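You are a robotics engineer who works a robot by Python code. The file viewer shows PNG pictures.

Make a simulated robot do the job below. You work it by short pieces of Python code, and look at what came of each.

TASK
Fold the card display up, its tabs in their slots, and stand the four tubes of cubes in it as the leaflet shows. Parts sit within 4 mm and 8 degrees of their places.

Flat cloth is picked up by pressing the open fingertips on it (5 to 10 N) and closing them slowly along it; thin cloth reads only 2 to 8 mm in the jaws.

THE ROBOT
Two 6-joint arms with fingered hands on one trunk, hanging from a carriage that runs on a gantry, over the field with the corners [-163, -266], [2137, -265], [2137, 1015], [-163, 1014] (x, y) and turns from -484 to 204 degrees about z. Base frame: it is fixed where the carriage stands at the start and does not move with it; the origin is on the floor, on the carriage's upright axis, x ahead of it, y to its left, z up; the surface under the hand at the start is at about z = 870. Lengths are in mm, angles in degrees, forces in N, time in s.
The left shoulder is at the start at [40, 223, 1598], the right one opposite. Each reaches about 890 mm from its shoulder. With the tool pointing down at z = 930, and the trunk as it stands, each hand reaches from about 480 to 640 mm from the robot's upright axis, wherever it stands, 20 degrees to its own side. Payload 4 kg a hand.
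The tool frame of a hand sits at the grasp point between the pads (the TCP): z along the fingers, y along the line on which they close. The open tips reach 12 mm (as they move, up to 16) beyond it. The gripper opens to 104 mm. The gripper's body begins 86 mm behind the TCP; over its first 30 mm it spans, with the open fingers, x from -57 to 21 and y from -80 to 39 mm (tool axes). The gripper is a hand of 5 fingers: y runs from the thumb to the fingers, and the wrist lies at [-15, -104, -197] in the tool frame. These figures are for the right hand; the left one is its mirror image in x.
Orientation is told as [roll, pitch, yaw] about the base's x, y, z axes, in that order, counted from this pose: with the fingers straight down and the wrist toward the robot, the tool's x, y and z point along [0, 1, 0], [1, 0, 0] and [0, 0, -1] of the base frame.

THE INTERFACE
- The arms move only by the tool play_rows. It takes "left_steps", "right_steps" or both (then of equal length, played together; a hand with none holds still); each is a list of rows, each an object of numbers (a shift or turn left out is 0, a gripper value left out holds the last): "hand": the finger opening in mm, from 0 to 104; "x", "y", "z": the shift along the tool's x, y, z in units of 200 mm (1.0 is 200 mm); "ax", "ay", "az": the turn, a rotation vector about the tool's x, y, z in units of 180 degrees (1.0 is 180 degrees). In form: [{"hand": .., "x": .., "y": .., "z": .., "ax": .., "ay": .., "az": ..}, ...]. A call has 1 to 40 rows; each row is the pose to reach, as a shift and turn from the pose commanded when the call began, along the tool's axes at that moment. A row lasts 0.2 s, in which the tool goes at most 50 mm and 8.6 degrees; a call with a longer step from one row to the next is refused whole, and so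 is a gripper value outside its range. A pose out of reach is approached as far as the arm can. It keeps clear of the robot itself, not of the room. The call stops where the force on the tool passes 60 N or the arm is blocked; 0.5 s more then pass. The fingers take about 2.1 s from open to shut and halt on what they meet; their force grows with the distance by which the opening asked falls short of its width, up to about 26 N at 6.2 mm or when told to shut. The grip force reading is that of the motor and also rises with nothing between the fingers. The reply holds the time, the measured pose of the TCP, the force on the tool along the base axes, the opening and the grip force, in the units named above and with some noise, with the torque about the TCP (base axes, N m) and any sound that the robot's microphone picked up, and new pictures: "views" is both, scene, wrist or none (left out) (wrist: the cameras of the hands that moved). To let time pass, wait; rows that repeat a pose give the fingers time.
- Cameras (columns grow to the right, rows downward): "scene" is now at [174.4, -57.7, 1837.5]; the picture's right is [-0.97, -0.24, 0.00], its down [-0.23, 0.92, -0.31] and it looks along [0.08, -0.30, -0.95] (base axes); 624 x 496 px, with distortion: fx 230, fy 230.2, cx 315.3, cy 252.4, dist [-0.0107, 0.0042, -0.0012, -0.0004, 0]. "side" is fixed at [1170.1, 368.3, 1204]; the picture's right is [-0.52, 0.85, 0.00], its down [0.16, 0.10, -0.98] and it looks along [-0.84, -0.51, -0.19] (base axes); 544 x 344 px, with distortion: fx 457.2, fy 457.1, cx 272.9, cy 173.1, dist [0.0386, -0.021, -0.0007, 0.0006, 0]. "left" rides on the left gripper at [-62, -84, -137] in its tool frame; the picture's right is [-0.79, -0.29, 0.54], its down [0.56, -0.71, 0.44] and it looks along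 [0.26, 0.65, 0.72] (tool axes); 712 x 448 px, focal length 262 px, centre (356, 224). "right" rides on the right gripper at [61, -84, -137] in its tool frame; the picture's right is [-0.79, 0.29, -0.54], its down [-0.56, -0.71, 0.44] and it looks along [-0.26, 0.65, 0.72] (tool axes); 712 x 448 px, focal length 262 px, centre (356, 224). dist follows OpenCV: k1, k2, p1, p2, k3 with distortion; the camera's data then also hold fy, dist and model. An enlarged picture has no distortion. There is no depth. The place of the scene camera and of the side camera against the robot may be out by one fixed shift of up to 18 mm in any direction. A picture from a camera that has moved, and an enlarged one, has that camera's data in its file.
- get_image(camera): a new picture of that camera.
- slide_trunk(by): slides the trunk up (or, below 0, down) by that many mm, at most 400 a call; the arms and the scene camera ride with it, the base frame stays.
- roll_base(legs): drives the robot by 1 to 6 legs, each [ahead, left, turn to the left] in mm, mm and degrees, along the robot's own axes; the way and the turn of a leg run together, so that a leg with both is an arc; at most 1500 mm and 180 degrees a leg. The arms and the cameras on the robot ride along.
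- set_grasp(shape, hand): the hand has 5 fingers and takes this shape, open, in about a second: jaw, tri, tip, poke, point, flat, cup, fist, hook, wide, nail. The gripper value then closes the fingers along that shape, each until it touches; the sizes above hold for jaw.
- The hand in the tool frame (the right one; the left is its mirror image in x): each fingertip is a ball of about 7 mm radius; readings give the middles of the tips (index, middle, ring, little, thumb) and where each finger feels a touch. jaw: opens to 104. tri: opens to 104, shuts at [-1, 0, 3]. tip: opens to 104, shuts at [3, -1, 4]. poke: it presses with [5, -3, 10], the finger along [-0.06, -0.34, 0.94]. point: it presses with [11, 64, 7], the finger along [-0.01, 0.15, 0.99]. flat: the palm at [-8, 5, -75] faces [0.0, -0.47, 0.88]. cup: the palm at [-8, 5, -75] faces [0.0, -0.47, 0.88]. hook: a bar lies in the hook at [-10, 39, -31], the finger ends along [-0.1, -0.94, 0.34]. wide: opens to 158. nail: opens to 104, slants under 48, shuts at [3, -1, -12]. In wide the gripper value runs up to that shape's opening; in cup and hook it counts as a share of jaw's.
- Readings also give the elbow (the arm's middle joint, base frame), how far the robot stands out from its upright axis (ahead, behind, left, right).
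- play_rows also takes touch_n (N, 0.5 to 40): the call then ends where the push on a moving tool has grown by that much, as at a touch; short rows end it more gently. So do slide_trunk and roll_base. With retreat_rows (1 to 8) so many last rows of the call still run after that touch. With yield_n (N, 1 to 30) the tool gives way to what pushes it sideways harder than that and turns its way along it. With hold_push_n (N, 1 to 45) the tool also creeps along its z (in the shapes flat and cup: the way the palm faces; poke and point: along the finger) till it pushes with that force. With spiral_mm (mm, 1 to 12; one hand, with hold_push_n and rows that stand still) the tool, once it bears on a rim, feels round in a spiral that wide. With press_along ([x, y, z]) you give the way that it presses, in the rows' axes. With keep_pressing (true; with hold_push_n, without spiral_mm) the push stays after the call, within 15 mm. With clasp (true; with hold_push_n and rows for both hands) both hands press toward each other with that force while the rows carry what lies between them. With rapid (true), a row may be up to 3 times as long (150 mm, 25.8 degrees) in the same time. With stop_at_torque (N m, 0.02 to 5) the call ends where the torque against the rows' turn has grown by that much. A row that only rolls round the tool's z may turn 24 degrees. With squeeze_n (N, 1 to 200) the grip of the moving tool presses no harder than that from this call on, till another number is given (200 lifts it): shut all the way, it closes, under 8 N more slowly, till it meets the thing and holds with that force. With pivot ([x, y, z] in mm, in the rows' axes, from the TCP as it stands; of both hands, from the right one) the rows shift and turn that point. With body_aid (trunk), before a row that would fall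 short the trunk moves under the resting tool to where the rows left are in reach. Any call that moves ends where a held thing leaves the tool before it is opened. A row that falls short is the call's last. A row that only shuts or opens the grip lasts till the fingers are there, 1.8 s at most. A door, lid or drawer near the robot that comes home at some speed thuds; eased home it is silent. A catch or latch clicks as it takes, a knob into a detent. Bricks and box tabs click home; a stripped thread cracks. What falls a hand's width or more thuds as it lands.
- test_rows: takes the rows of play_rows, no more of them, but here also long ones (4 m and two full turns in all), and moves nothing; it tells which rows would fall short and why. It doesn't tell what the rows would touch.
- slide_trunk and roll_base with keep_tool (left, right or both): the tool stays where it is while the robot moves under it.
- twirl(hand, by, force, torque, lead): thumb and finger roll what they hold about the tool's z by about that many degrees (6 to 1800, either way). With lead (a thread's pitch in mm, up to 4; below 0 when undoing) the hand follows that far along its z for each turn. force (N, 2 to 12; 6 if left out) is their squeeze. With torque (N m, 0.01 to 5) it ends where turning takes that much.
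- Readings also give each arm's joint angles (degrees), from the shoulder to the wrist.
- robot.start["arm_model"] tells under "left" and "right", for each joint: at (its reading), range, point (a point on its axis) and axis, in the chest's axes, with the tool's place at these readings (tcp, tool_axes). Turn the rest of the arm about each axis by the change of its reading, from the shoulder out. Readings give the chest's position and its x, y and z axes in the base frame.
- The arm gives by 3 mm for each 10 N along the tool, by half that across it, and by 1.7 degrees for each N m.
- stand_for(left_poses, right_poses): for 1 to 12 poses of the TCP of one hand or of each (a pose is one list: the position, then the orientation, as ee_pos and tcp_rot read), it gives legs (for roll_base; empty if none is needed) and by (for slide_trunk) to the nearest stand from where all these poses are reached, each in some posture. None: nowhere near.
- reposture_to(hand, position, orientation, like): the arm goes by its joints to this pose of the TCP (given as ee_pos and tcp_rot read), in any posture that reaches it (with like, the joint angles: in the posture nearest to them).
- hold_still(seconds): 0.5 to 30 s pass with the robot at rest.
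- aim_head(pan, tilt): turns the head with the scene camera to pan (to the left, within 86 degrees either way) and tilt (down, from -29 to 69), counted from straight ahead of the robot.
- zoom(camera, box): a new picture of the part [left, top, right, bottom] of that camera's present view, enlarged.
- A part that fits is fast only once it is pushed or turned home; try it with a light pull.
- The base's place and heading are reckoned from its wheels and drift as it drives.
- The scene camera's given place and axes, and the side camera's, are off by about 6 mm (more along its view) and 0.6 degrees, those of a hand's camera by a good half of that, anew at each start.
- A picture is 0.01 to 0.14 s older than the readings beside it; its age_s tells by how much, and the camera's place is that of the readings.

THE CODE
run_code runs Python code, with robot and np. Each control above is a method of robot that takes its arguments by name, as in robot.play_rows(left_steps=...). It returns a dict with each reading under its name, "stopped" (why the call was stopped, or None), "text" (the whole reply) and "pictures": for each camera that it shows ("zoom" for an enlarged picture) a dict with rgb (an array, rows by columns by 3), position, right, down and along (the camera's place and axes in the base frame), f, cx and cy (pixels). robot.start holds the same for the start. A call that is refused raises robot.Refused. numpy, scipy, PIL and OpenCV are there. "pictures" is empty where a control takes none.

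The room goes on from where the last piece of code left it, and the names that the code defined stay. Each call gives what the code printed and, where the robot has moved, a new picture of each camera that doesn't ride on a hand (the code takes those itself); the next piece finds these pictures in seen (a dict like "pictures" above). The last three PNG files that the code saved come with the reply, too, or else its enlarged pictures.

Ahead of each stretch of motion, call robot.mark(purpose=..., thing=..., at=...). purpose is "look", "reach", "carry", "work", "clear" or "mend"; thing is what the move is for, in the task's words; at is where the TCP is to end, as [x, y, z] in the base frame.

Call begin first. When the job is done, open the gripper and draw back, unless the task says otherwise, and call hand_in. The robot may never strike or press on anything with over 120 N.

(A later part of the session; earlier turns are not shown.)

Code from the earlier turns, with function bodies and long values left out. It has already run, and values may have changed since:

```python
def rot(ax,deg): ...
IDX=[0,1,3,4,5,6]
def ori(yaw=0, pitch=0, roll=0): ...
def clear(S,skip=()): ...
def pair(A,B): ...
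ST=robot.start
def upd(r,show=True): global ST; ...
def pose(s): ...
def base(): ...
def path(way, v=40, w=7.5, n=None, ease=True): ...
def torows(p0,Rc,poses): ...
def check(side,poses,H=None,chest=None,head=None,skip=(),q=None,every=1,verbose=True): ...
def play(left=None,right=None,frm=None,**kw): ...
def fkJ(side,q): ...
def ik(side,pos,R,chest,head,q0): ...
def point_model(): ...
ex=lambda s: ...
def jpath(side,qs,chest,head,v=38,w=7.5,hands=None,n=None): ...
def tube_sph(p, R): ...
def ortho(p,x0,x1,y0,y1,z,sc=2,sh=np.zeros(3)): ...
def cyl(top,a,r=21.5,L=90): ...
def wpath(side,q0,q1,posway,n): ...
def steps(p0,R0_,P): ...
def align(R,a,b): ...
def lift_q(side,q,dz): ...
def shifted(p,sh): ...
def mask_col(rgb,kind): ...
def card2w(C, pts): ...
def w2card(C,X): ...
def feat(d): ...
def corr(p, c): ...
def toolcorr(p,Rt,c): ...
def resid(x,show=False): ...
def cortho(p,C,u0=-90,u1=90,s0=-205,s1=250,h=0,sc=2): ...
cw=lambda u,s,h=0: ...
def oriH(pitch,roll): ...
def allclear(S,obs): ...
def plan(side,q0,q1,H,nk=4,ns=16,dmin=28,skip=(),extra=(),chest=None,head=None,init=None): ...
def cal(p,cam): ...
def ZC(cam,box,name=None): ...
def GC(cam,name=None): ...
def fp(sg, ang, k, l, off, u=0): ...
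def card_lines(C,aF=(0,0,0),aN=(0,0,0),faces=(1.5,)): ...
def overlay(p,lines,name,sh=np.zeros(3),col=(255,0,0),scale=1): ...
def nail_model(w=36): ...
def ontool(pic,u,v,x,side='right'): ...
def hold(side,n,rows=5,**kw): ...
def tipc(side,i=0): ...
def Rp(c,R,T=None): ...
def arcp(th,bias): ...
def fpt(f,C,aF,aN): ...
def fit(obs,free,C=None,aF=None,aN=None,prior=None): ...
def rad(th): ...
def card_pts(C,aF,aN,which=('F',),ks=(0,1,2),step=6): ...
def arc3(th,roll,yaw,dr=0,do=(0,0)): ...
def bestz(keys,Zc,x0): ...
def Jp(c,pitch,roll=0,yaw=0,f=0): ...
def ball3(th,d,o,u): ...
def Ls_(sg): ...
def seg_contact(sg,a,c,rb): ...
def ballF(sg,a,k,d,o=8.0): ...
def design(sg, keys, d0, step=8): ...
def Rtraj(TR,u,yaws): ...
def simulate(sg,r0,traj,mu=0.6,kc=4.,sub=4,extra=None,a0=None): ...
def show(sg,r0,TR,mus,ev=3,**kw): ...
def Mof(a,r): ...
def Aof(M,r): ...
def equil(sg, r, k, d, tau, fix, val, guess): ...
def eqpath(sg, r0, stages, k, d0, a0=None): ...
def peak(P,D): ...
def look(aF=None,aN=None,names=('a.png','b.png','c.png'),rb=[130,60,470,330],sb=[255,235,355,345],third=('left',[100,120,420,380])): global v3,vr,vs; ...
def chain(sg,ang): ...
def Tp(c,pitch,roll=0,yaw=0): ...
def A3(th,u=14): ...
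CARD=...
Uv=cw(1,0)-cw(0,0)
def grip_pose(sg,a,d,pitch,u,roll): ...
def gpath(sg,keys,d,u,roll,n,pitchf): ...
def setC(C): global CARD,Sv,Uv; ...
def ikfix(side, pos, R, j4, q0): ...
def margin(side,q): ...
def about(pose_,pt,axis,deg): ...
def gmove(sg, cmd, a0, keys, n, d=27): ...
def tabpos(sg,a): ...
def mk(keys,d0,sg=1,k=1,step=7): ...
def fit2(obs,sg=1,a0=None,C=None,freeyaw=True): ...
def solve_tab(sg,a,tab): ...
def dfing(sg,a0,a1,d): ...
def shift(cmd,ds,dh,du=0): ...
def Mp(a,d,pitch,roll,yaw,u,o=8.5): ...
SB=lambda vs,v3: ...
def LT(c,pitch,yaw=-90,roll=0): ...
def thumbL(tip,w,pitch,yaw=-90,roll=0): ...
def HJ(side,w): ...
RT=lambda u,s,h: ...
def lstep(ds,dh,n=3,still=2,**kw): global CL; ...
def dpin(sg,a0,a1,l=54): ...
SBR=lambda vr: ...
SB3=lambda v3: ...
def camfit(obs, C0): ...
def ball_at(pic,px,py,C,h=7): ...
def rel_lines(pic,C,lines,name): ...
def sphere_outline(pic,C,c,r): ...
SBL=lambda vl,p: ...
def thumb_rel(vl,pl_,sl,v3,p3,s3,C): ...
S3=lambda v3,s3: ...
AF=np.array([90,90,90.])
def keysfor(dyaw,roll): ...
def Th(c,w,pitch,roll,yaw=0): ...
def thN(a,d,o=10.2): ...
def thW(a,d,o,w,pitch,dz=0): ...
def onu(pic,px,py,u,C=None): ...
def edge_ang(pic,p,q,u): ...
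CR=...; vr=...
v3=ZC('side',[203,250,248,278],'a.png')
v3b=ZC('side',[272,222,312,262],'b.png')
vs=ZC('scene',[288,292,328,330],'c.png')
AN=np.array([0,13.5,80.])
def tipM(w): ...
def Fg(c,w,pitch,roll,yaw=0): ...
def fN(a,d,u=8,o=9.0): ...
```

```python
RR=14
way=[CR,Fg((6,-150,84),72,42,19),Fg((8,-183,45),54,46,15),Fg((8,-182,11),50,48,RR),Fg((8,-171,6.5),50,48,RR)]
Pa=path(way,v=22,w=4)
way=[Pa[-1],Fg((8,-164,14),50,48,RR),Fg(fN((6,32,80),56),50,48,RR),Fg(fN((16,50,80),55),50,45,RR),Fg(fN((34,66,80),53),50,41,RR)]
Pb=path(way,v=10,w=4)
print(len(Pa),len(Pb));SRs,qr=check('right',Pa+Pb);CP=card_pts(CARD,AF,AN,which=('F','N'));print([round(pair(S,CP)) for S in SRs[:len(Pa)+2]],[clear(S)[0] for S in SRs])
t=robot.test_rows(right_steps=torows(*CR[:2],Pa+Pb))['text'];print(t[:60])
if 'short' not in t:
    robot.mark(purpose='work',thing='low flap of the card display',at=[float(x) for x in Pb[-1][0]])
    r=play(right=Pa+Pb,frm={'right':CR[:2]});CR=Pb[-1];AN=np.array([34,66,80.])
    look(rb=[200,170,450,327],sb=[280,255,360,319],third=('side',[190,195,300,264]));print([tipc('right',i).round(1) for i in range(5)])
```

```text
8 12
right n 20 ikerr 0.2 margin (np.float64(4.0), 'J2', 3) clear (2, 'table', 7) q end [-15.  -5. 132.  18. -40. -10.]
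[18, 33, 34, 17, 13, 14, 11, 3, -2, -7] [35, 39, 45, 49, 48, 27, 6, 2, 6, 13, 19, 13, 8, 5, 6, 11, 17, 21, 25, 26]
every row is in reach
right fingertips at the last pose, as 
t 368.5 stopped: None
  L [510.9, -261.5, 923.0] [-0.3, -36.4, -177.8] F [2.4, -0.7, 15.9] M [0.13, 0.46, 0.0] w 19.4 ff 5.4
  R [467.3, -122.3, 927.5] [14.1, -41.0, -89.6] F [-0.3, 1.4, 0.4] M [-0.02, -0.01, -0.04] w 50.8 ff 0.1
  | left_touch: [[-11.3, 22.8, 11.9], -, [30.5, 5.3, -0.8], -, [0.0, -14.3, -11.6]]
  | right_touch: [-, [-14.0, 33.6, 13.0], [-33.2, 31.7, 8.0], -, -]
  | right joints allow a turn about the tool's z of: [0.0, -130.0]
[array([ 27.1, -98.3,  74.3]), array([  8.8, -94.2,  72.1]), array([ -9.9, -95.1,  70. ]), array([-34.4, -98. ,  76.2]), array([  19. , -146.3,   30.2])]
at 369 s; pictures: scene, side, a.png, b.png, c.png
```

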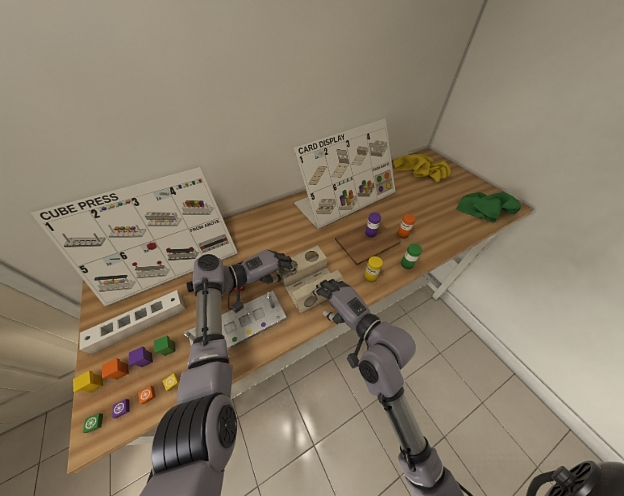

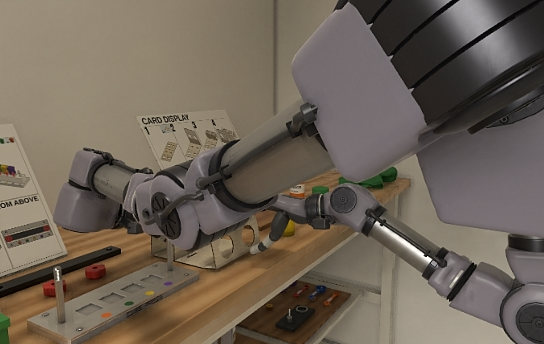

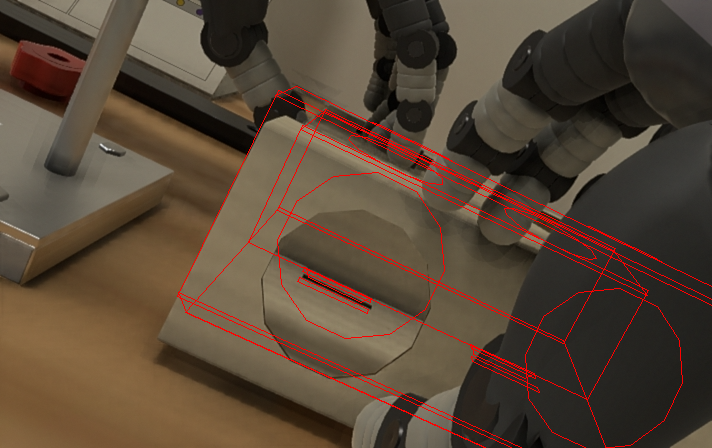

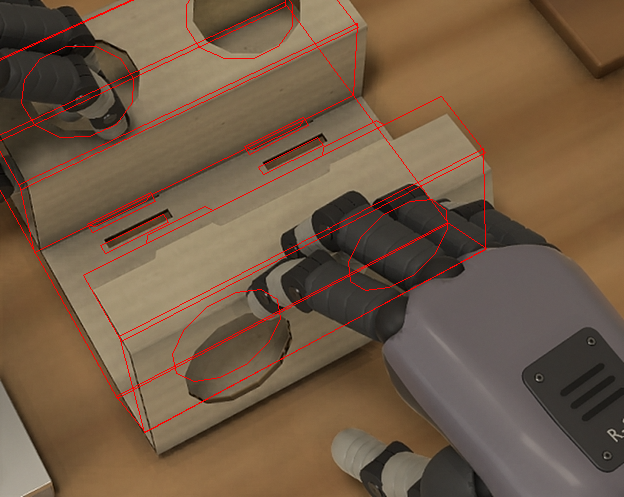

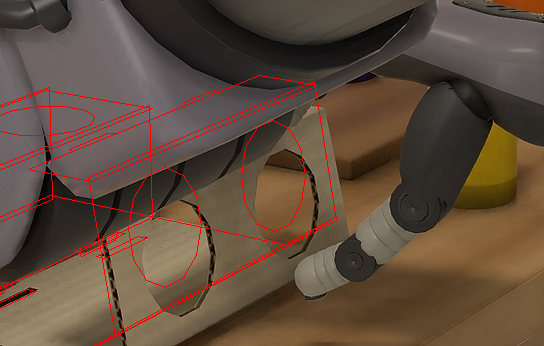

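```python
obs=[(vs,('N',1,0,78,-1.5),159,453),(vs,('N',1,62,78,-1.5),128,358),(vs,('N',2,30.5,78,-1.5),92,293),(vs,('N',2,30.5,-78,-1.5),448,114),(vs,('N',1,62,-78,-1.5),490,168),(vs,('B',38,-6),139,229),(vs,('B',-38,-6),295,152),(vs,('B',78,4.5),41,249),(vs,('B',-78,4.5),362,95),
(vr,('N',1,0,78,-1.5),158,339),(vr,('N',1,62,78,-1.5),262,125),(vr,('N',1,31,38,-1.5),346,293),(vr,('B',38,-6),337,291),(v3,('N',1,62,78,0),104,238),(v3,('N',1,62,-78,-1.5),325,108),(v3,('N',1,0,-78,-1.5),349,240)]
C2,_,a=fit(obs,[0,1,2,6,7,8],aN=(15,85,80));setC(C2);AN=a.copy()
for i in range(3): t_=tipc('right',i);print(t_.round(1),[np.round(x,1) for x in seg_contact(-1,a,t_[1:],7.5)[:3]])
r=upd(robot.hold_still(seconds=0.8))
```

```text
C [449.23, -248.0, 0.49] F [90. 90. 90.] N [10.2 91.3 83.5] res [ -0.9   1.1   1.1   0.2  -0.   -0.5  -1.1   0.4   0.4   1.8  -1.1  -0.4  -1.   -0.3  -0.7   0.9  -1.5   0.3   0.1   1.6   0.1   2.5   0.1   2.3
   0.6   1.9  -2.5 -11.2   0.3   0.5   0.7   3.1]
[  28.6 -100.4   74.3] [np.float64(-6.9), np.int64(1), np.float64(62.0)]
[ 10.3 -96.1  72.1] [np.float64(-2.2), np.int64(1), np.float64(62.0)]
[ -8.4 -96.9  70. ] [np.float64(-1.7), np.int64(1), np.float64(62.0)]
t 369.4 stopped: None
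  L [510.9, -261.5, 923.0] [-0.3, -36.4, -177.8] F [1.8, -1.2, 14.2] M [0.14, 0.46, 0.03] w 19.4 ff 4.7
  R [467.2, -122.5, 927.6] [14.0, -41.2, -89.6] F [0.0, 1.1, 0.5] M [-0.03, 0.05, -0.03] w 49.5 ff 0.0
  | left_mean force: [1.43, -1.36, 14.78]
  | left_touch: [[-10.9, 23.4, 11.9], -, [30.4, 4.2, -0.2], -, [-0.5, -13.7, -11.0]]
  | right_mean force: [0.0, 1.23, 0.25]
  | right_touch: [-, -, [-33.4, 31.6, 7.8], -, -]
at 369 s; pictures: scene, side
```

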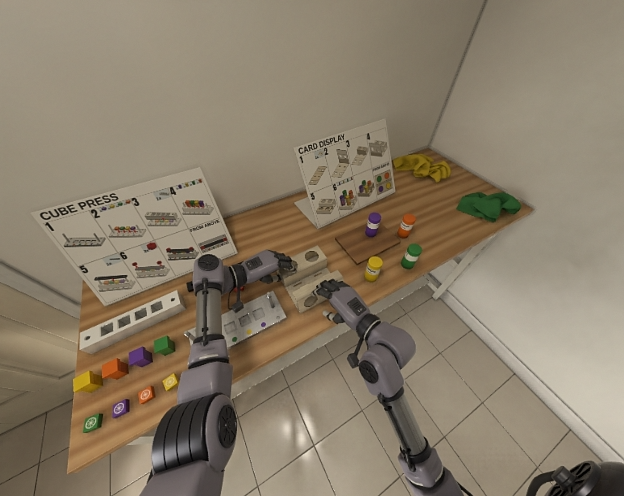

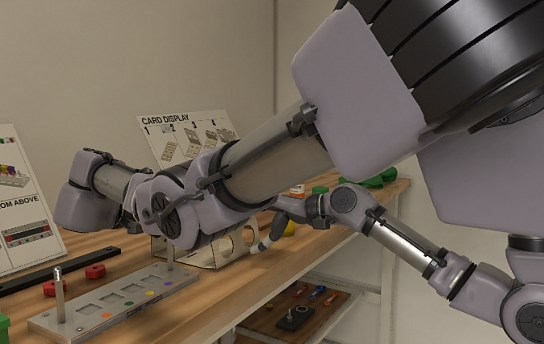

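```python
UT=13
def thT(a,d,w,pitch,o=9.3): c=ballF(-1,np.array(a,float),1,d,o);return Th((UT,c[0]-1.5,c[1]),w,pitch,RR)
cur=w2card(CARD,CR[0]+CR[1]@np.array([0,-33,2.7]));print(cur)
way=[CR,Th((17,-150,34),72,42,RR),Th((15,-143,26),96,42,RR),Th((UT,-128,13),104,42,RR),thT((3,62,80),18,104,42)]
Pa=path(way,v=9,w=3,n=8)
ks=[((14,82,80),16.5,104,43),((30,84,80),14.5,104,47),((50,77,80),12.5,100,52),((66,71,80),11,92,56)]
Pb=path([Pa[-1]]+[thT(*k) for k in ks],v=6,w=3)
for p in [Pa[-1]]+[thT(*k) for k in ks]: print(w2card(CARD,p[0]+p[1]@np.array([0,-8-p[2]/2,2.7])).round(),w2card(CARD,p[0]+p[1]@tipM(p[2])).round())
print(len(Pa),len(Pb));SRs,qr=check('right',Pa+Pb);SLn=check('left',[pose('left')],H=HJ('left',20),verbose=False)[0][0]
print([round(pair(S,SLn)) for S in SRs],[clear(S)[0] for S in SRs],[round(pair(S,card_pts(CARD,AF,AN))) for S in SRs])
t=robot.test_rows(right_steps=torows(*CR[:2],Pa+Pb))['text'];print(t[:60])
```

```text
[  18.6 -149.5   30.3]
[  13. -118.   13.] [  4. -27.  89.]
[  13. -108.   24.] [  4. -19. 102.]
[  13. -100.   32.] [  4. -16. 116.]
[ 13. -90.  39.] [  4. -17. 127.]
[ 13. -81.  42.] [  4. -18. 129.]
8 9
right n 17 ikerr 0.2 margin (np.float64(5.3), 'J1', 0) clear (9, 'table', 6) q end [ -7.  -1. 122.  28. -24. -19.]
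[91, 81, 68, 56, 49, 43, 35, 32, 31, 29, 27, 28, 30, 33, 36, 37, 38] [29, 31, 26, 22, 17, 11, 9, 9, 11, 16, 20, 24, 27, 32, 35, 38, 38] [93, 87, 76, 67, 58, 49, 42, 39, 39, 41, 45, 50, 56, 62, 67, 69, 70]
every row is in reach
right fingertips at the last pose, as
at 369 s; pictures: scene, side
```

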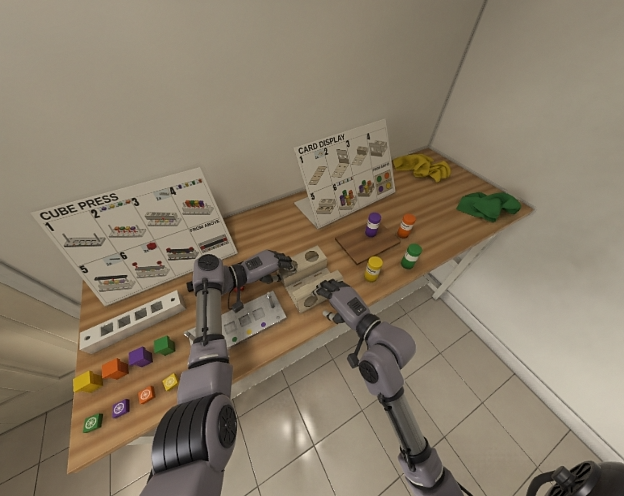

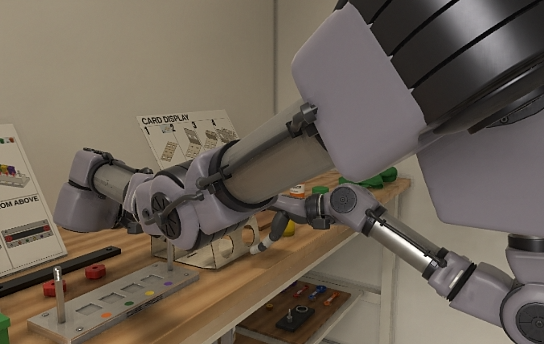

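```python
r=play(right=Pa+Pb[:5],frm={'right':CR[:2]});CR=Pb[4];AN=np.array([32,83,80.])
look(rb=[200,250,450,407],sb=[280,255,360,319],third=('side',[190,205,300,274]));print([tipc('right',i).round(1) for i in range(5)])
```

```text
t 372.5 stopped: None
  L [511.0, -261.4, 922.9] [-0.2, -36.4, -177.7] F [1.6, -2.3, 15.4] M [0.19, 0.44, 0.04] w 19.4 ff 4.9
  R [461.0, -183.5, 949.3] [13.8, -46.2, -89.4] F [-0.7, 4.1, -1.5] M [0.13, 0.0, 0.03] w 96.2 ff 0.1
  | left_touch: [[-10.8, 22.3, 11.7], -, [29.3, 6.1, -1.2], -, [0.1, -14.5, -11.3]]
  | right_touch: [-, -, -, -, [0.1, -56.3, 6.8]]
  | right joints allow a turn about the tool's z of: [10.0, -140.0]
[array([ 23.9, -23.5, 118.4]), array([  3.6, -19.1, 114. ]), array([-17.8, -18. , 114.6]), array([-45.5, -29.7, 120. ]), array([  13.7, -105. ,   32.7])]
at 374 s; pictures: scene, side, a.png, b.png, c.png
```

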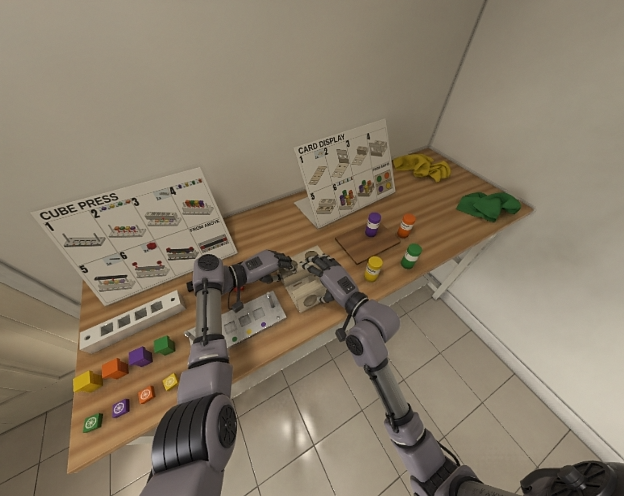

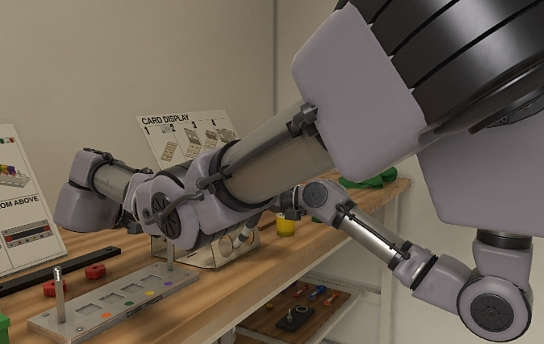

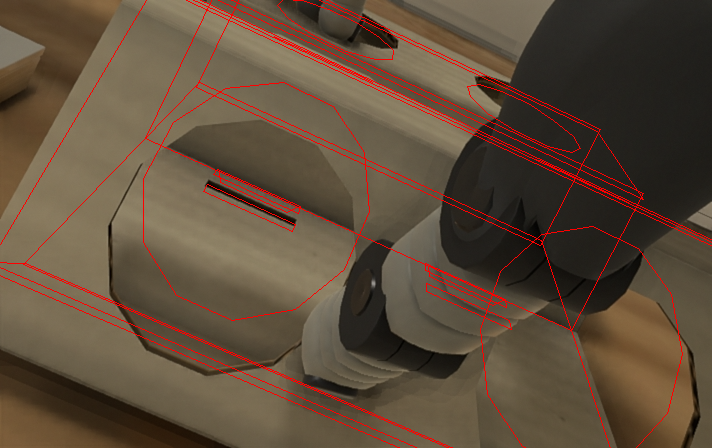

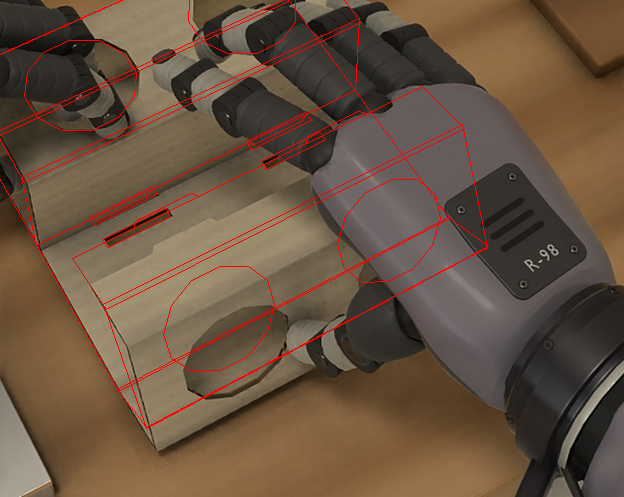

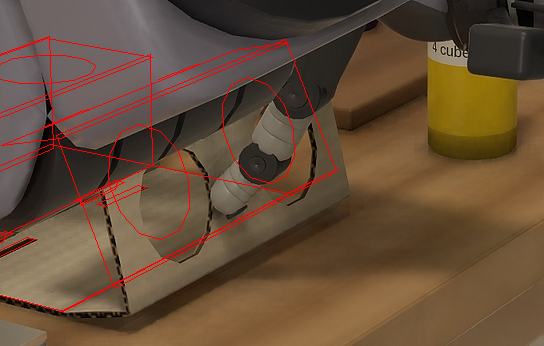

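```python
r=upd(robot.hold_still(seconds=1.0))
v3=ZC('side',[185,235,245,280],'a.png');vl=ZC('left',[330,130,630,319],'b.png')
print(ST['right_fingertips'])
```

```text
t 376.9 stopped: None
  L [510.9, -261.4, 922.9] [-0.4, -36.4, -177.9] F [2.1, -2.0, 14.7] M [0.12, 0.47, 0.04] w 19.4 ff 5.2
  R [460.2, -183.8, 948.8] [13.9, -46.4, -89.5] F [0.2, 2.8, 0.2] M [0.14, -0.02, 0.0] w 94.1 ff 0.1
  | left_mean force: [1.7, -2.23, 15.24]
  | left_touch: [[-11.1, 22.5, 11.9], -, [30.1, 5.1, -0.8], -, [-0.2, -13.6, -10.7]]
  | right_mean force: [0.16, 3.55, 0.08]
  | right_touch: [-, -, -, -, [-0.8, -54.4, 6.8]]
[[11.1, 58.7, 3.1], [-10.1, 58.6, 4.3], [-31.0, 59.7, -0.5], [-55.0, 55.5, -18.9], [0.4, -57.7, 0.1]]
at 378 s; pictures: scene, side, a.png, b.png
```

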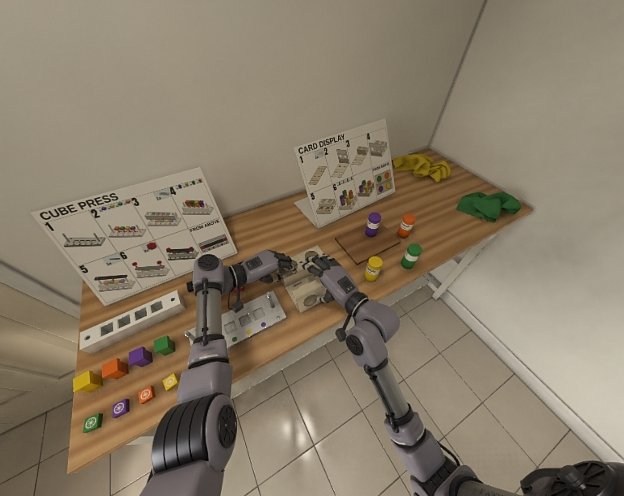

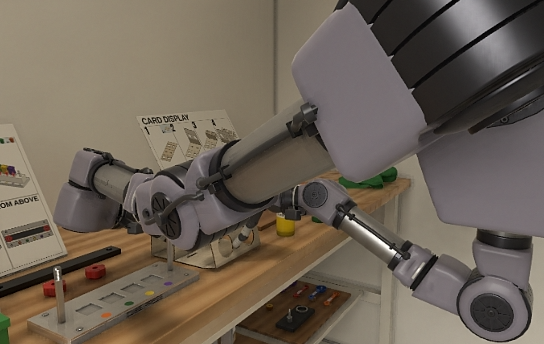

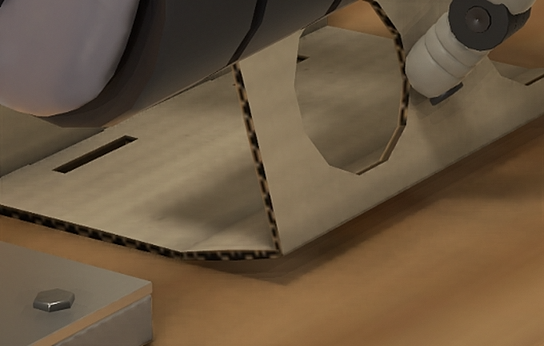

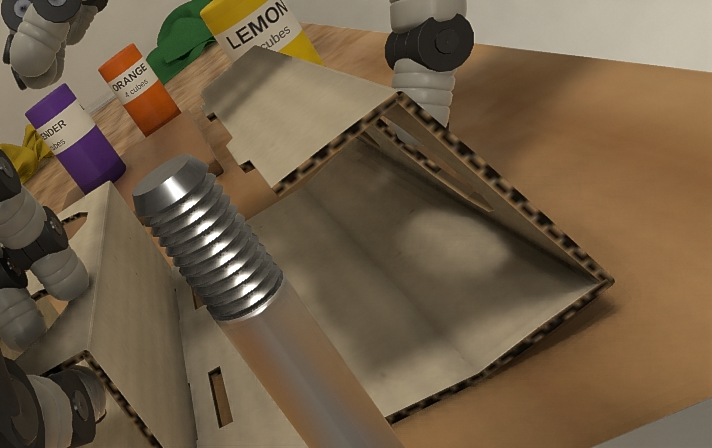

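```python
UH=31
def hookp(a,w,pitch,dz=0):
    R_=fp(-1,np.array(a,float),1,52.5,0)[1:];return Th((UH,R_[0]+6,R_[1]-12.5+dz),w,pitch,RR+4,yaw=-4)
way=[CR,Th((23,-101,35),96,47,RR+1,yaw=-1),Th((UH,-92,41),86,48,RR+3,yaw=-3),hookp((18,78,80),76,48,1),hookp((30,68,80),70,49,3),hookp((48,60,80),66,51,3),hookp((68,56,80),64,53,2)]
Pc=path(way,v=6,w=3)
for p in way: print(w2card(CARD,p[0]+p[1]@np.array([0,-8-p[2]/2,2.7])).round(),w2card(CARD,p[0]+p[1]@tipM(p[2])).round())
SRs,qr=check('right',Pc);print(len(Pc),[round(pair(S,SLn)) for S in SRs]);print(tabpos(-1,(68,56,80)))
t=robot.test_rows(right_steps=torows(*CR[:2],Pc))['text'];print(t[:60])
```

```text
[  13. -101.   31.] [  4. -16. 115.]
[  23. -101.   35.] [ 12. -23. 113.]
[ 31. -92.  41.] [ 17. -22. 113.]
[ 31. -87.  49.] [ 16. -24. 113.]
[ 31. -83.  57.] [ 16. -24. 118.]
[ 31. -68.  63.] [ 16. -14. 122.]
[ 31. -45.  61.] [ 16.   5. 121.]
right n 12 ikerr 0.1 margin (np.float64(5.1), 'J1', 2) clear (28, 'table', 0) q end [ -1.  -3. 117.  26. -28. -12.]
12 [29, 28, 26, 27, 29, 29, 27, 25, 22, 20, 18, 18]
[-15.1  65.9]
every row is in reach
right fingertips at the last pose, as
at 380 s; pictures: scene, side
```

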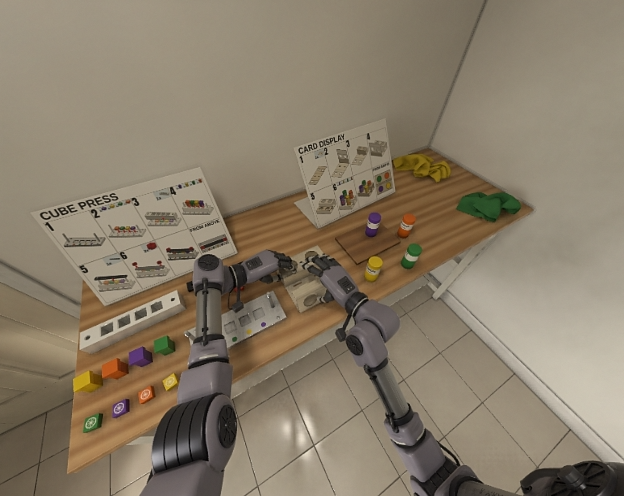

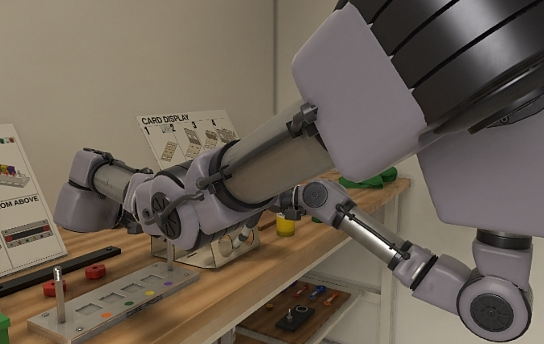

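```python
UH=35
way=[CR,Th((25,-101,35),96,47,RR+1,yaw=-1),Th((UH,-92,41),86,48,RR+3,yaw=-3),hookp((18,78,80),76,48,1),hookp((30,68,80),70,49,3),hookp((48,60,80),66,51,3),hookp((68,56,80),64,53,2)]
Pc=path(way,v=5.5,w=3);print(len(Pc),[w2card(CARD,p[0]+p[1]@np.array([0,-8-p[2]/2,2.7])).round().tolist() for p in Pc])
r=hold('left',21,rows=3)
r=play(right=Pc[:8],frm={'right':CR[:2]});CR=Pc[7]
v3=ZC('side',[185,215,265,280],'a.png');vl=ZC('left',[330,100,630,319],'b.png');print(tipc('right',4))
```

```text
14 [[16.0, -102.0, 32.0], [21.0, -102.0, 34.0], [27.0, -100.0, 36.0], [32.0, -96.0, 38.0], [35.0, -90.0, 44.0], [35.0, -86.0, 52.0], [35.0, -82.0, 58.0], [35.0, -76.0, 61.0], [35.0, -70.0, 62.0], [35.0, -64.0, 63.0], [35.0, -59.0, 63.0], [35.0, -53.0, 62.0], [35.0, -48.0, 62.0], [35.0, -45.0, 61.0]]
t 382.8 stopped: None
  L [511.5, -261.6, 922.4] [-0.3, -36.8, -178.0] F [3.7, -0.4, 19.9] M [0.18, 0.62, -0.05] w 19.9 ff 4.6
  R [460.4, -183.9, 948.4] [13.8, -46.1, -89.3] F [0.4, 2.2, -1.7] M [0.1, 0.01, 0.02] w 92.7 ff 0.1
  | left_mean force: [3.17, -0.57, 19.54]
  | left_touch: [[-11.0, 23.5, 12.0], -, [30.2, 6.4, -2.4], -, [0.0, -13.4, -12.0]]
  | right_mean force: [0.11, 3.05, 0.04]
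  | right_touch: [-, -, -, -, [-0.7, -55.5, 5.7]]
  | left joints allow a turn about the tool's z of: [0.0, -10.0]
t 385.1 stopped: None
  L [511.1, -262.0, 922.2] [-0.4, -36.5, -177.8] F [1.9, -2.1, 20.7] M [0.21, 0.61, 0.03] w 19.9 ff 4.9
  R [480.7, -195.4, 965.7] [22.9, -50.2, -96.2] F [1.0, 1.6, -9.0] M [-0.14, -0.02, -0.03] w 61.9 ff 0.0
  | left_touch: [[-10.3, 24.6, 11.5], -, [30.2, 6.7, -1.3], -, [0.3, -12.4, -12.2]]
  | right_touch: [-, -, -, -, [0.2, -29.6, -11.2]]
  | right joints allow a turn about the tool's z of: [10.0, -140.0]
[ 35.3 -67.8  69. ]
at 386 s; pictures: scene, side, a.png, b.png
```

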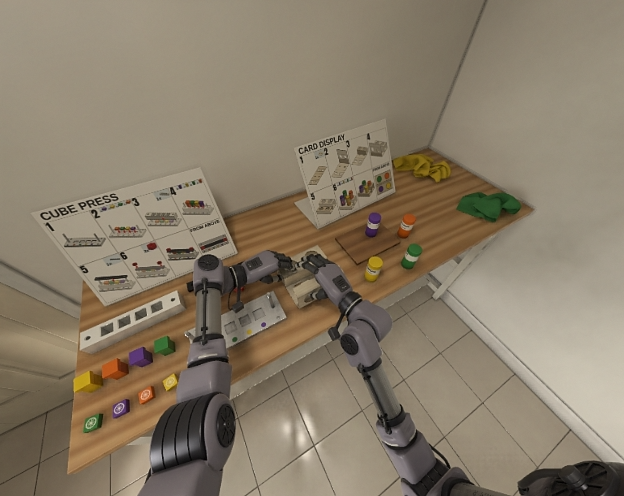

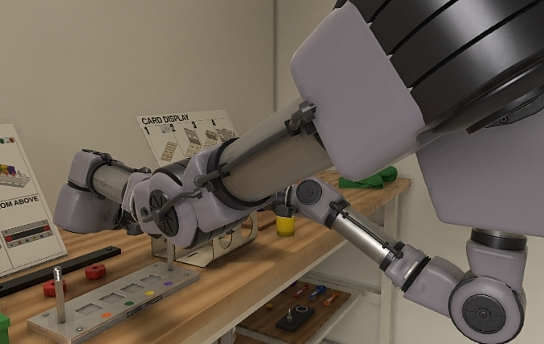

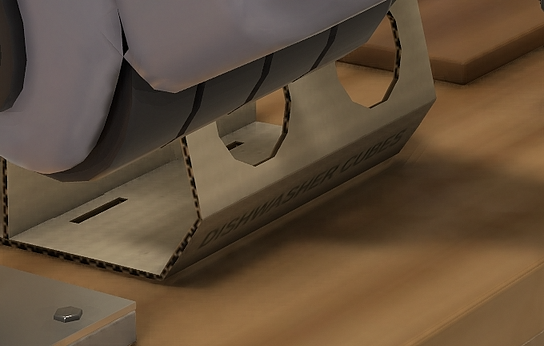

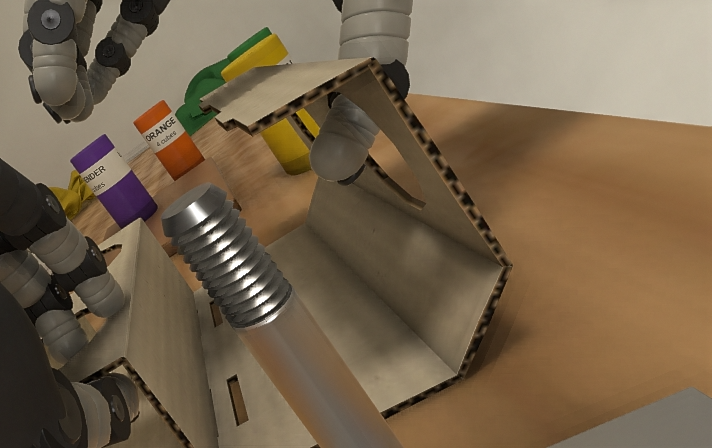

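```python
r=upd(robot.hold_still(seconds=0.8))
print('base',edge_ang(v3,(161,278),(5,243),78),'outer',edge_ang(v3,(163,277),(200,221),78),'top',edge_ang(v3,(200,221),(184,137),78),'tall wall',edge_ang(v3,(8,238),(6,158),78))
print('L: base',edge_ang(vl,(458,376),(383,417),78),'outer',edge_ang(vl,(458,376),(507,267),78),'top',edge_ang(vl,(507,267),(374,64),78),'wall',edge_ang(vl,(374,64),(250,130),78))
print(ST['right_fingertips'])
```

```text
t 386.4 stopped: None
  L [509.7, -262.7, 920.6] [-0.4, -36.5, -177.9] F [2.9, 0.9, 19.6] M [0.15, 0.58, -0.03] w 19.9 ff 5.3
  R [479.2, -195.9, 967.3] [23.0, -50.0, -96.2] F [0.7, 0.4, -1.1] M [-0.04, -0.01, 0.0] w 67.5 ff 0.1
  | left_mean force: [2.93, 0.42, 20.17]
  | left_touch: [[-10.9, 25.0, 12.1], -, [30.0, 7.3, -1.9], -, [-0.8, -11.6, -12.0]]
  | right_mean force: [0.17, 0.65, -0.86]
  | right_touch: [-, -, -, -, [-2.6, -40.1, -15.7]]
base (-1.5, 74.9, array([-71.9,   1.3])) outer (125.5, 30.3, array([-72.8,   1.9])) top (78.5, 30.6, array([-90.5,  26.6])) tall wall (91.4, 31.6, array([1.3, 1.7]))
L: base (-3.1, 21.0, array([-68.5,   5.6])) outer (136.4, 30.1, array([-68.5,   5.6])) top (87.9, 58.3, array([-90.3,  26.4])) wall (7.5, 28.6, array([-88.2,  84.6]))
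[[9.0, 41.4, 4.5], [-10.2, 42.1, 4.3], [-28.8, 40.4, 0.3], [-51.8, 40.7, -11.7], [-0.2, -42.1, 3.3]]
at 386 s; pictures: scene, side
```

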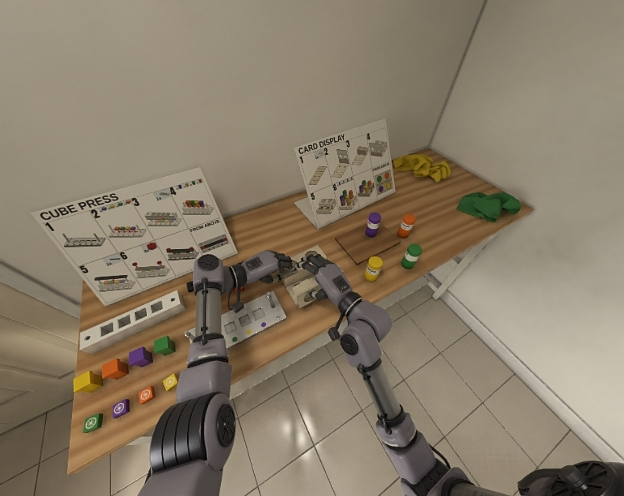

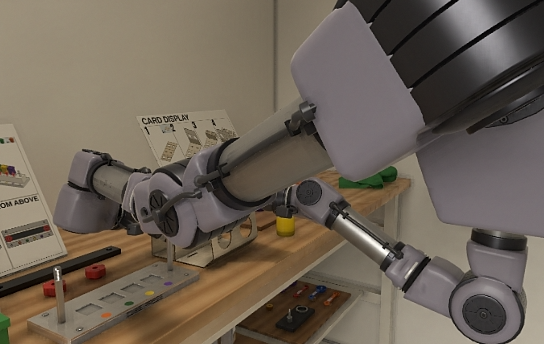

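```python
way=[CR,Th((35,-90,54),68,49,18,yaw=-4),Th((35,-112,45),68,48,18,yaw=-4),Th((33,-138,45),66,47,17,yaw=-3),Th((24,-170,40),56,45,15,yaw=-1),Fg((6,-137,58),46,43,RR),Fg(fN((24,48,80),47,6),44,42,RR)]
Pa=path(way,v=14,w=3)
ks=[((40,66,80),46,44,40),((55,80,80),45,44,36),((63,90,80),44,44,33)]
Pb=path([Pa[-1]]+[Fg(fN(a_,d,6),w,p_,RR) for a_,d,w,p_ in ks],v=9,w=3)
SRs,qr=check('right',Pa+Pb);CP=card_pts(CARD,AF,(23,47,80),which=('N',));print(len(Pa),len(Pb),[round(pair(S,CP)) for S in SRs[:len(Pa)]],[clear(S)[0] for S in SRs])
t=robot.test_rows(right_steps=torows(*CR[:2],Pa+Pb))['text'];print(t[:60])
if 'short' not in t:
    r=play(right=Pa+Pb,frm={'right':CR[:2]});CR=Pb[-1];AN=np.array([63,90,80.])
    v3=ZC('side',[175,215,255,275],'a.png');vl=ZC('left',[360,180,580,340],'b.png');vs=ZC('scene',[283,262,333,302],'c.png');print([tipc('right',i).round(1) for i in range(5)])
```

```text
right n 22 ikerr 0.2 margin (np.float64(3.2), 'J1', 5) clear (13, 'table', 10) q end [ -4.  -3. 124.  13. -51.  -3.]
12 10 [-10, -8, -3, 7, 9, 3, 5, 5, 2, 9, 5, 0] [53, 47, 42, 41, 41, 41, 39, 36, 28, 18, 13, 13, 15, 20, 24, 26, 27, 27, 27, 27, 24, 22]
every row is in reach
right fingertips at the last pose, as 
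t 391.3 stopped: None
  L [509.6, -262.8, 920.4] [-0.2, -36.6, -178.1] F [3.9, 0.8, 20.9] M [0.19, 0.62, -0.1] w 20.0 ff 5.7
  R [463.3, -170.6, 917.4] [14.1, -33.0, -89.8] F [-0.1, 1.5, 1.2] M [-0.05, 0.05, -0.01] w 44.3 ff 0.1
  | left_touch: [[-11.5, 25.7, 12.5], -, [29.9, 6.7, -2.6], -, [-0.1, -11.7, -12.2]]
  | right_touch: [-, -, [-31.8, 29.9, 8.0], -, -]
  | right joints allow a turn about the tool's z of: [10.0, -130.0]
[array([ 23.1, -51.9,  58.3]), array([  5.5, -49.5,  54.7]), array([-13.5, -48.4,  54.8]), array([-35.5, -52. ,  60.3]), array([  15.7, -100.8,   25.1])]
at 391 s; pictures: scene, side, a.png, b.png, c.png
```

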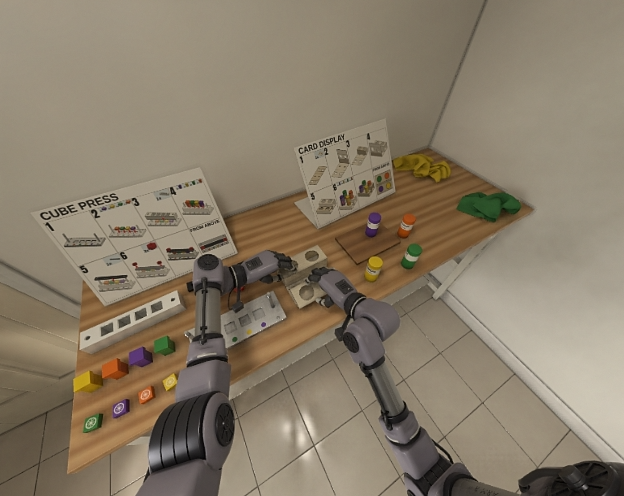

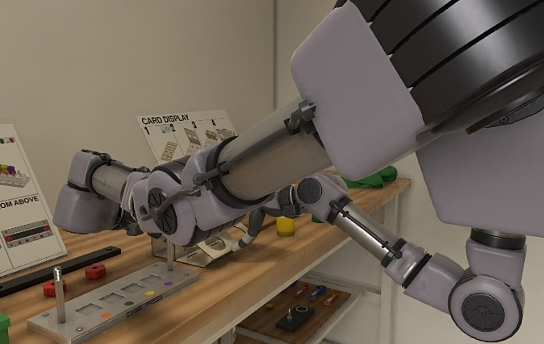

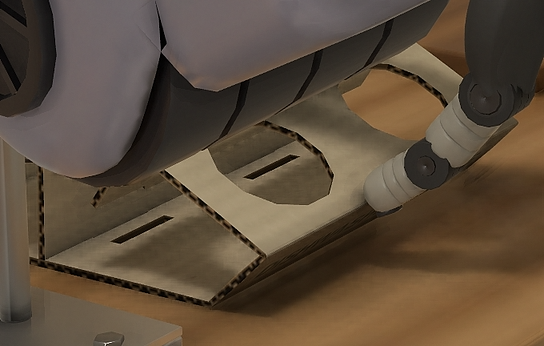

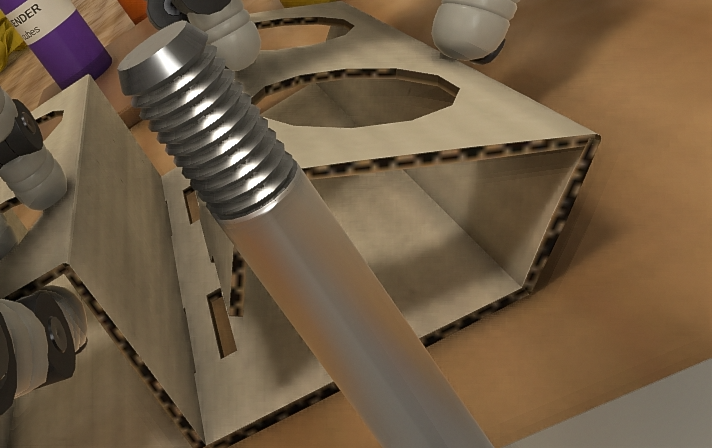

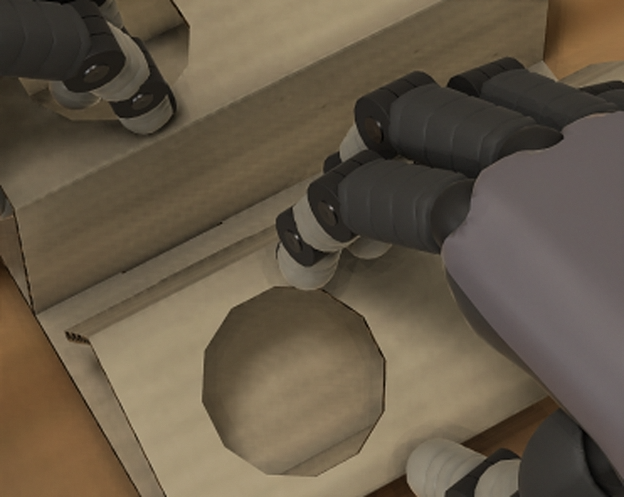

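```python
obs=[(v3,('N',0,0,78,0),213,301),(v3,('N',1,0,78,0),263,260),(v3,('N',2,30.5,78,0),95,203),(v3,('B',78,6),42,262),(v3,('B',38,-6),143,229),(v3,('B',-38,-6),272,167),(v3,('N',1,0,-78,-1.5),516,122),
(vl,('N',0,0,78,0),526,290),(vl,('N',1,0,78,0),594,141),(vl,('N',2,30.5,78,0),236,316),(vl,('B',78,4.5),205,444),(vl,('B',53,-3.7),221,358),(vl,('B',53,-8.3),236,351),(vl,('B',23,-3.7),207,296),
(vs,('N',2,0,78,-1.5),90,342),(vs,('N',2,30.5,78,-1.5),67,333),(vs,('B',78,4.5),36,313),(vs,('N',1,31,38,-1.5),294,381)]
C2,_,a=fit([o for o in obs if o[0] is not vl],[0,1,2,6,7,8]);setC(C2)
a=fit2(obs,-1,(50,100,80));AN=a.copy()
for i in (0,1,2,4): t_=tipc('right',i);print(t_.round(1),[np.round(x,1) for x in seg_contact(-1,a,t_[1:],7.5)[:3]])
print(np.round(chain(-1,a)[0],1))
```

```text
C [447.02, -248.29, 1.43] F [90. 90. 90.] N [ 41.9 109.4  82.7] res [-1.   1.1  0.9 -1.1  0.   0.1 -0.6 -1.2 -0.3 -0.2 -0.4 -0.3  1.1 -0.7 -0.2 -0.7 -0.4  0.1 -0.3  0.5  0.9  0.8]
a [ 43.5 108.5  82.8] dyaw -0.01 shift [ 0.3  0.5 -0.3 -2.9  0.3  0.3] tab [-17.6  22.2] res [-0.8  1.6  0.7 -1.3 -0.2  0.8 -0.3 -0.7 -0.1  0.3 -0.1  0.2  0.8 -0.9  1.2  0.3  1.3 -0.8 -0.3 -0.6 -0.7  1.1 -0.6  0.4 -0.3  0.  -0.7 -0.4 -0.4
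 -1.2 -0.4  0.   0.   0.8  0.7  0.3]
[ 26.1 -51.8  58.3] [np.float64(-5.7), np.int64(1), np.float64(52.9)]
[  8.5 -49.6  54.7] [np.float64(-1.5), np.int64(1), np.float64(53.2)]
[-10.5 -48.9  54.8] [np.float64(-1.2), np.int64(1), np.float64(53.9)]
[  19.6 -100.8   25.1] [np.float64(-1.2), np.int64(0), np.float64(32.0)]
[[-68.4  -1.5]
 [-91.6  20.5]
 [-36.9  49.6]
 [-19.3  24.7]]
at 391 s; pictures: none, as the robot has not moved
```

```python
def Gp(T,F,uT=18.5,roll=RR):
    T=np.array(T,float);F=np.array(F,float);dz=19*np.sin(np.radians(roll))+2.2*np.cos(np.radians(roll))-2.6
    v=F-T;L=np.sqrt(v@v-dz*dz);p=np.degrees(np.arctan2(v[1],v[0])+np.arctan2(dz,L))
    return Th((uT,T[0],T[1]),L-15,p,roll)
def TF(p):
    w=p[2];return w2card(CARD,p[0]+p[1]@np.array([0,-8-w/2,2.7])),w2card(CARD,p[0]+p[1]@np.array([-19,7+w/2,2.2]))
def Gm(a,lT,lF,oT=9.5,oF=10.0):
    a=np.array(a,float);return ballF(-1,a,0,lT,oT),ballF(-1,a,1,lF,oF)
print(TF(CR),TF(pose('right')+(44,)))
for a_ in [(43,109,82.5),(55,108,82.5),(66,107,82.5)]: print(a_,tabpos(-1,a_).round(1),np.round(Gm(a_,26,51),1).tolist())
T0,F0=TF(CR)
way=[CR,Gp((-101.5,16),(-48,54)),Gp(*Gm((55,108,82.5),28,52)),Gp(*Gm((66,106,82.5),26,50))]
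print([(round(p[2],1)) for p in way])
Pa=path(way,v=4.5,w=2.5)
SRs,qr=check('right',Pa);print(len(Pa),[round(pair(S,card_pts(CARD,AF,AN))) for S in SRs],[round(pair(S,SLn)) for S in SRs])
t=robot.test_rows(right_steps=torows(*CR[:2],Pa))['text'];print(t[:60])
if 'short' not in t:
    r=play(right=Pa,frm={'right':CR[:2]});CR=Pa[-1]
    v3=ZC('side',[175,228,235,275],'a.png');vl=ZC('left',[380,220,540,335],'b.png');vs=ZC('scene',[283,268,323,305],'c.png');print([tipc('right',i).round(1) for i in range(5)])
```

```text
(array([  19.3, -100.8,   26. ]), array([ -0.1, -49.4,  54.6])) (array([  19.4, -101. ,   25.9]), array([ -0.3, -49.6,  54.5]))
(43, 109, 82.5) [-17.6  22.2] [[-93.9, 9.3], [-51.5, 53.1]]
(55, 108, 82.5) [-13.6  12.4] [[-91.1, 14.3], [-40.9, 49.2]]
(66, 107, 82.5) [-11.5   2.9] [[-87.7, 18.4], [-32.0, 43.9]]
[44.0, np.float64(50.5), np.float64(47.0), np.float64(45.2)]
right n 9 ikerr 0.1 margin (np.float64(6.8), 'J1', 0) clear (12, 'table', 3) q end [ -0.  -2. 121.  13. -54.  -2.]
9 [46, 46, 45, 42, 38, 35, 32, 31, 30] [50, 50, 50, 47, 43, 40, 38, 36, 36]
every row is in reach
right fingertips at the last pose, as 
t 393.6 stopped: None
  L [509.6, -262.9, 920.4] [-0.2, -36.6, -178.1] F [3.0, 1.6, 21.4] M [0.2, 0.63, -0.09] w 20.0 ff 5.5
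  R [464.0, -184.6, 908.3] [14.1, -29.8, -88.5] F [-0.5, 1.4, 1.3] M [-0.01, 0.05, 0.01] w 35.6 ff 2.2
  | left_touch: [[-11.3, 24.8, 12.2], -, [30.4, 6.5, -1.7], -, [0.7, -12.5, -12.9]]
  | right_touch: [-, [-14.1, 23.2, 11.4], -, -, [-1.7, -19.3, 5.0]]
  | right joints allow a turn about the tool's z of: [10.0, -120.0]
[array([ 27.1, -42.4,  44.8]), array([  9.6, -38.8,  43.4]), array([ -8.3, -37.1,  42.6]), array([-30.5, -43.9,  45.8]), array([ 18.7, -82.7,  20. ])]
at 394 s; pictures: scene, side, a.png, b.png, c.png
```

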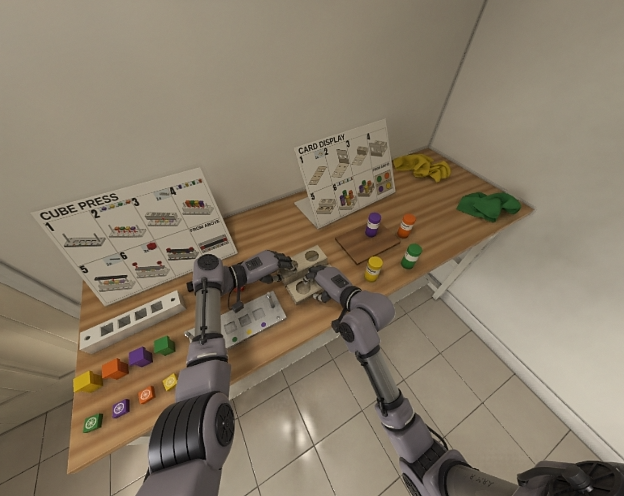

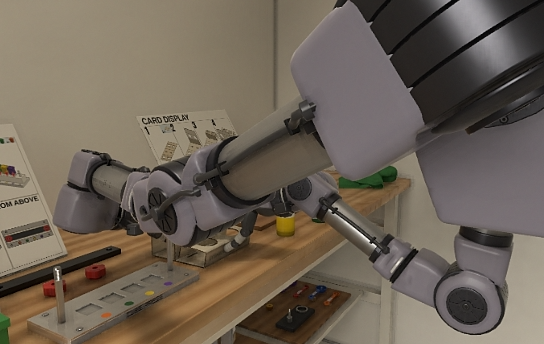

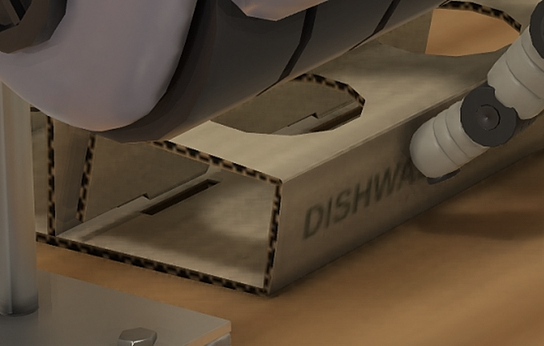

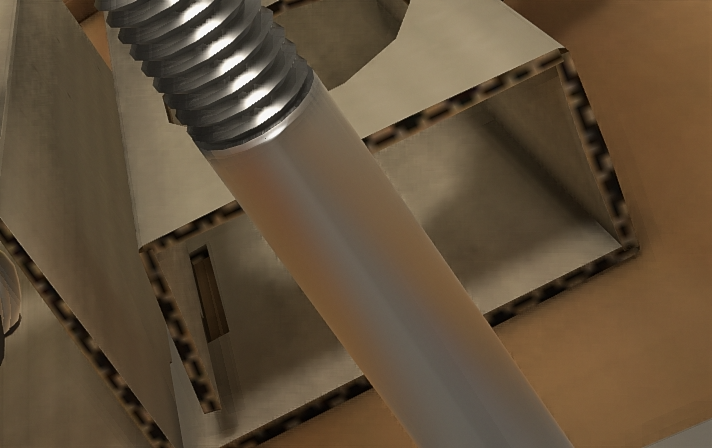

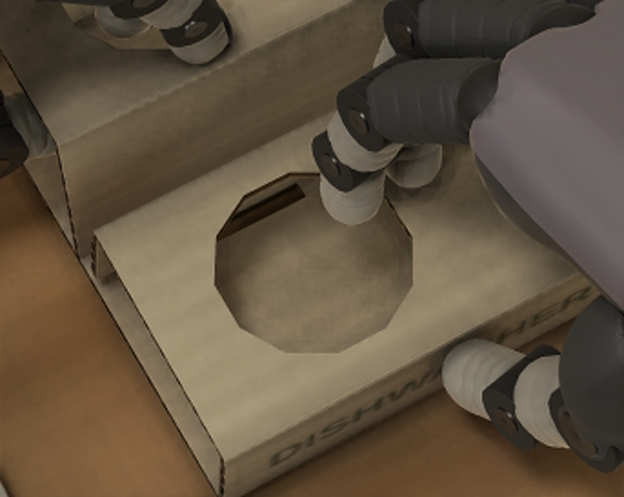

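```python
import inspect
v3=ZC('side',[175,228,235,275],'a.png')
vl=ZC('left',[380,220,540,335],'b.png')
vs=ZC('scene',[283,268,323,305],'c.png')
print(v3['rgb'].shape,vl['rgb'].shape,vs['rgb'].shape)
```

```text
(346, 544, 3) (448, 712, 3) (497, 624, 3)
at 394 s; pictures: a.png, b.png, c.png
```

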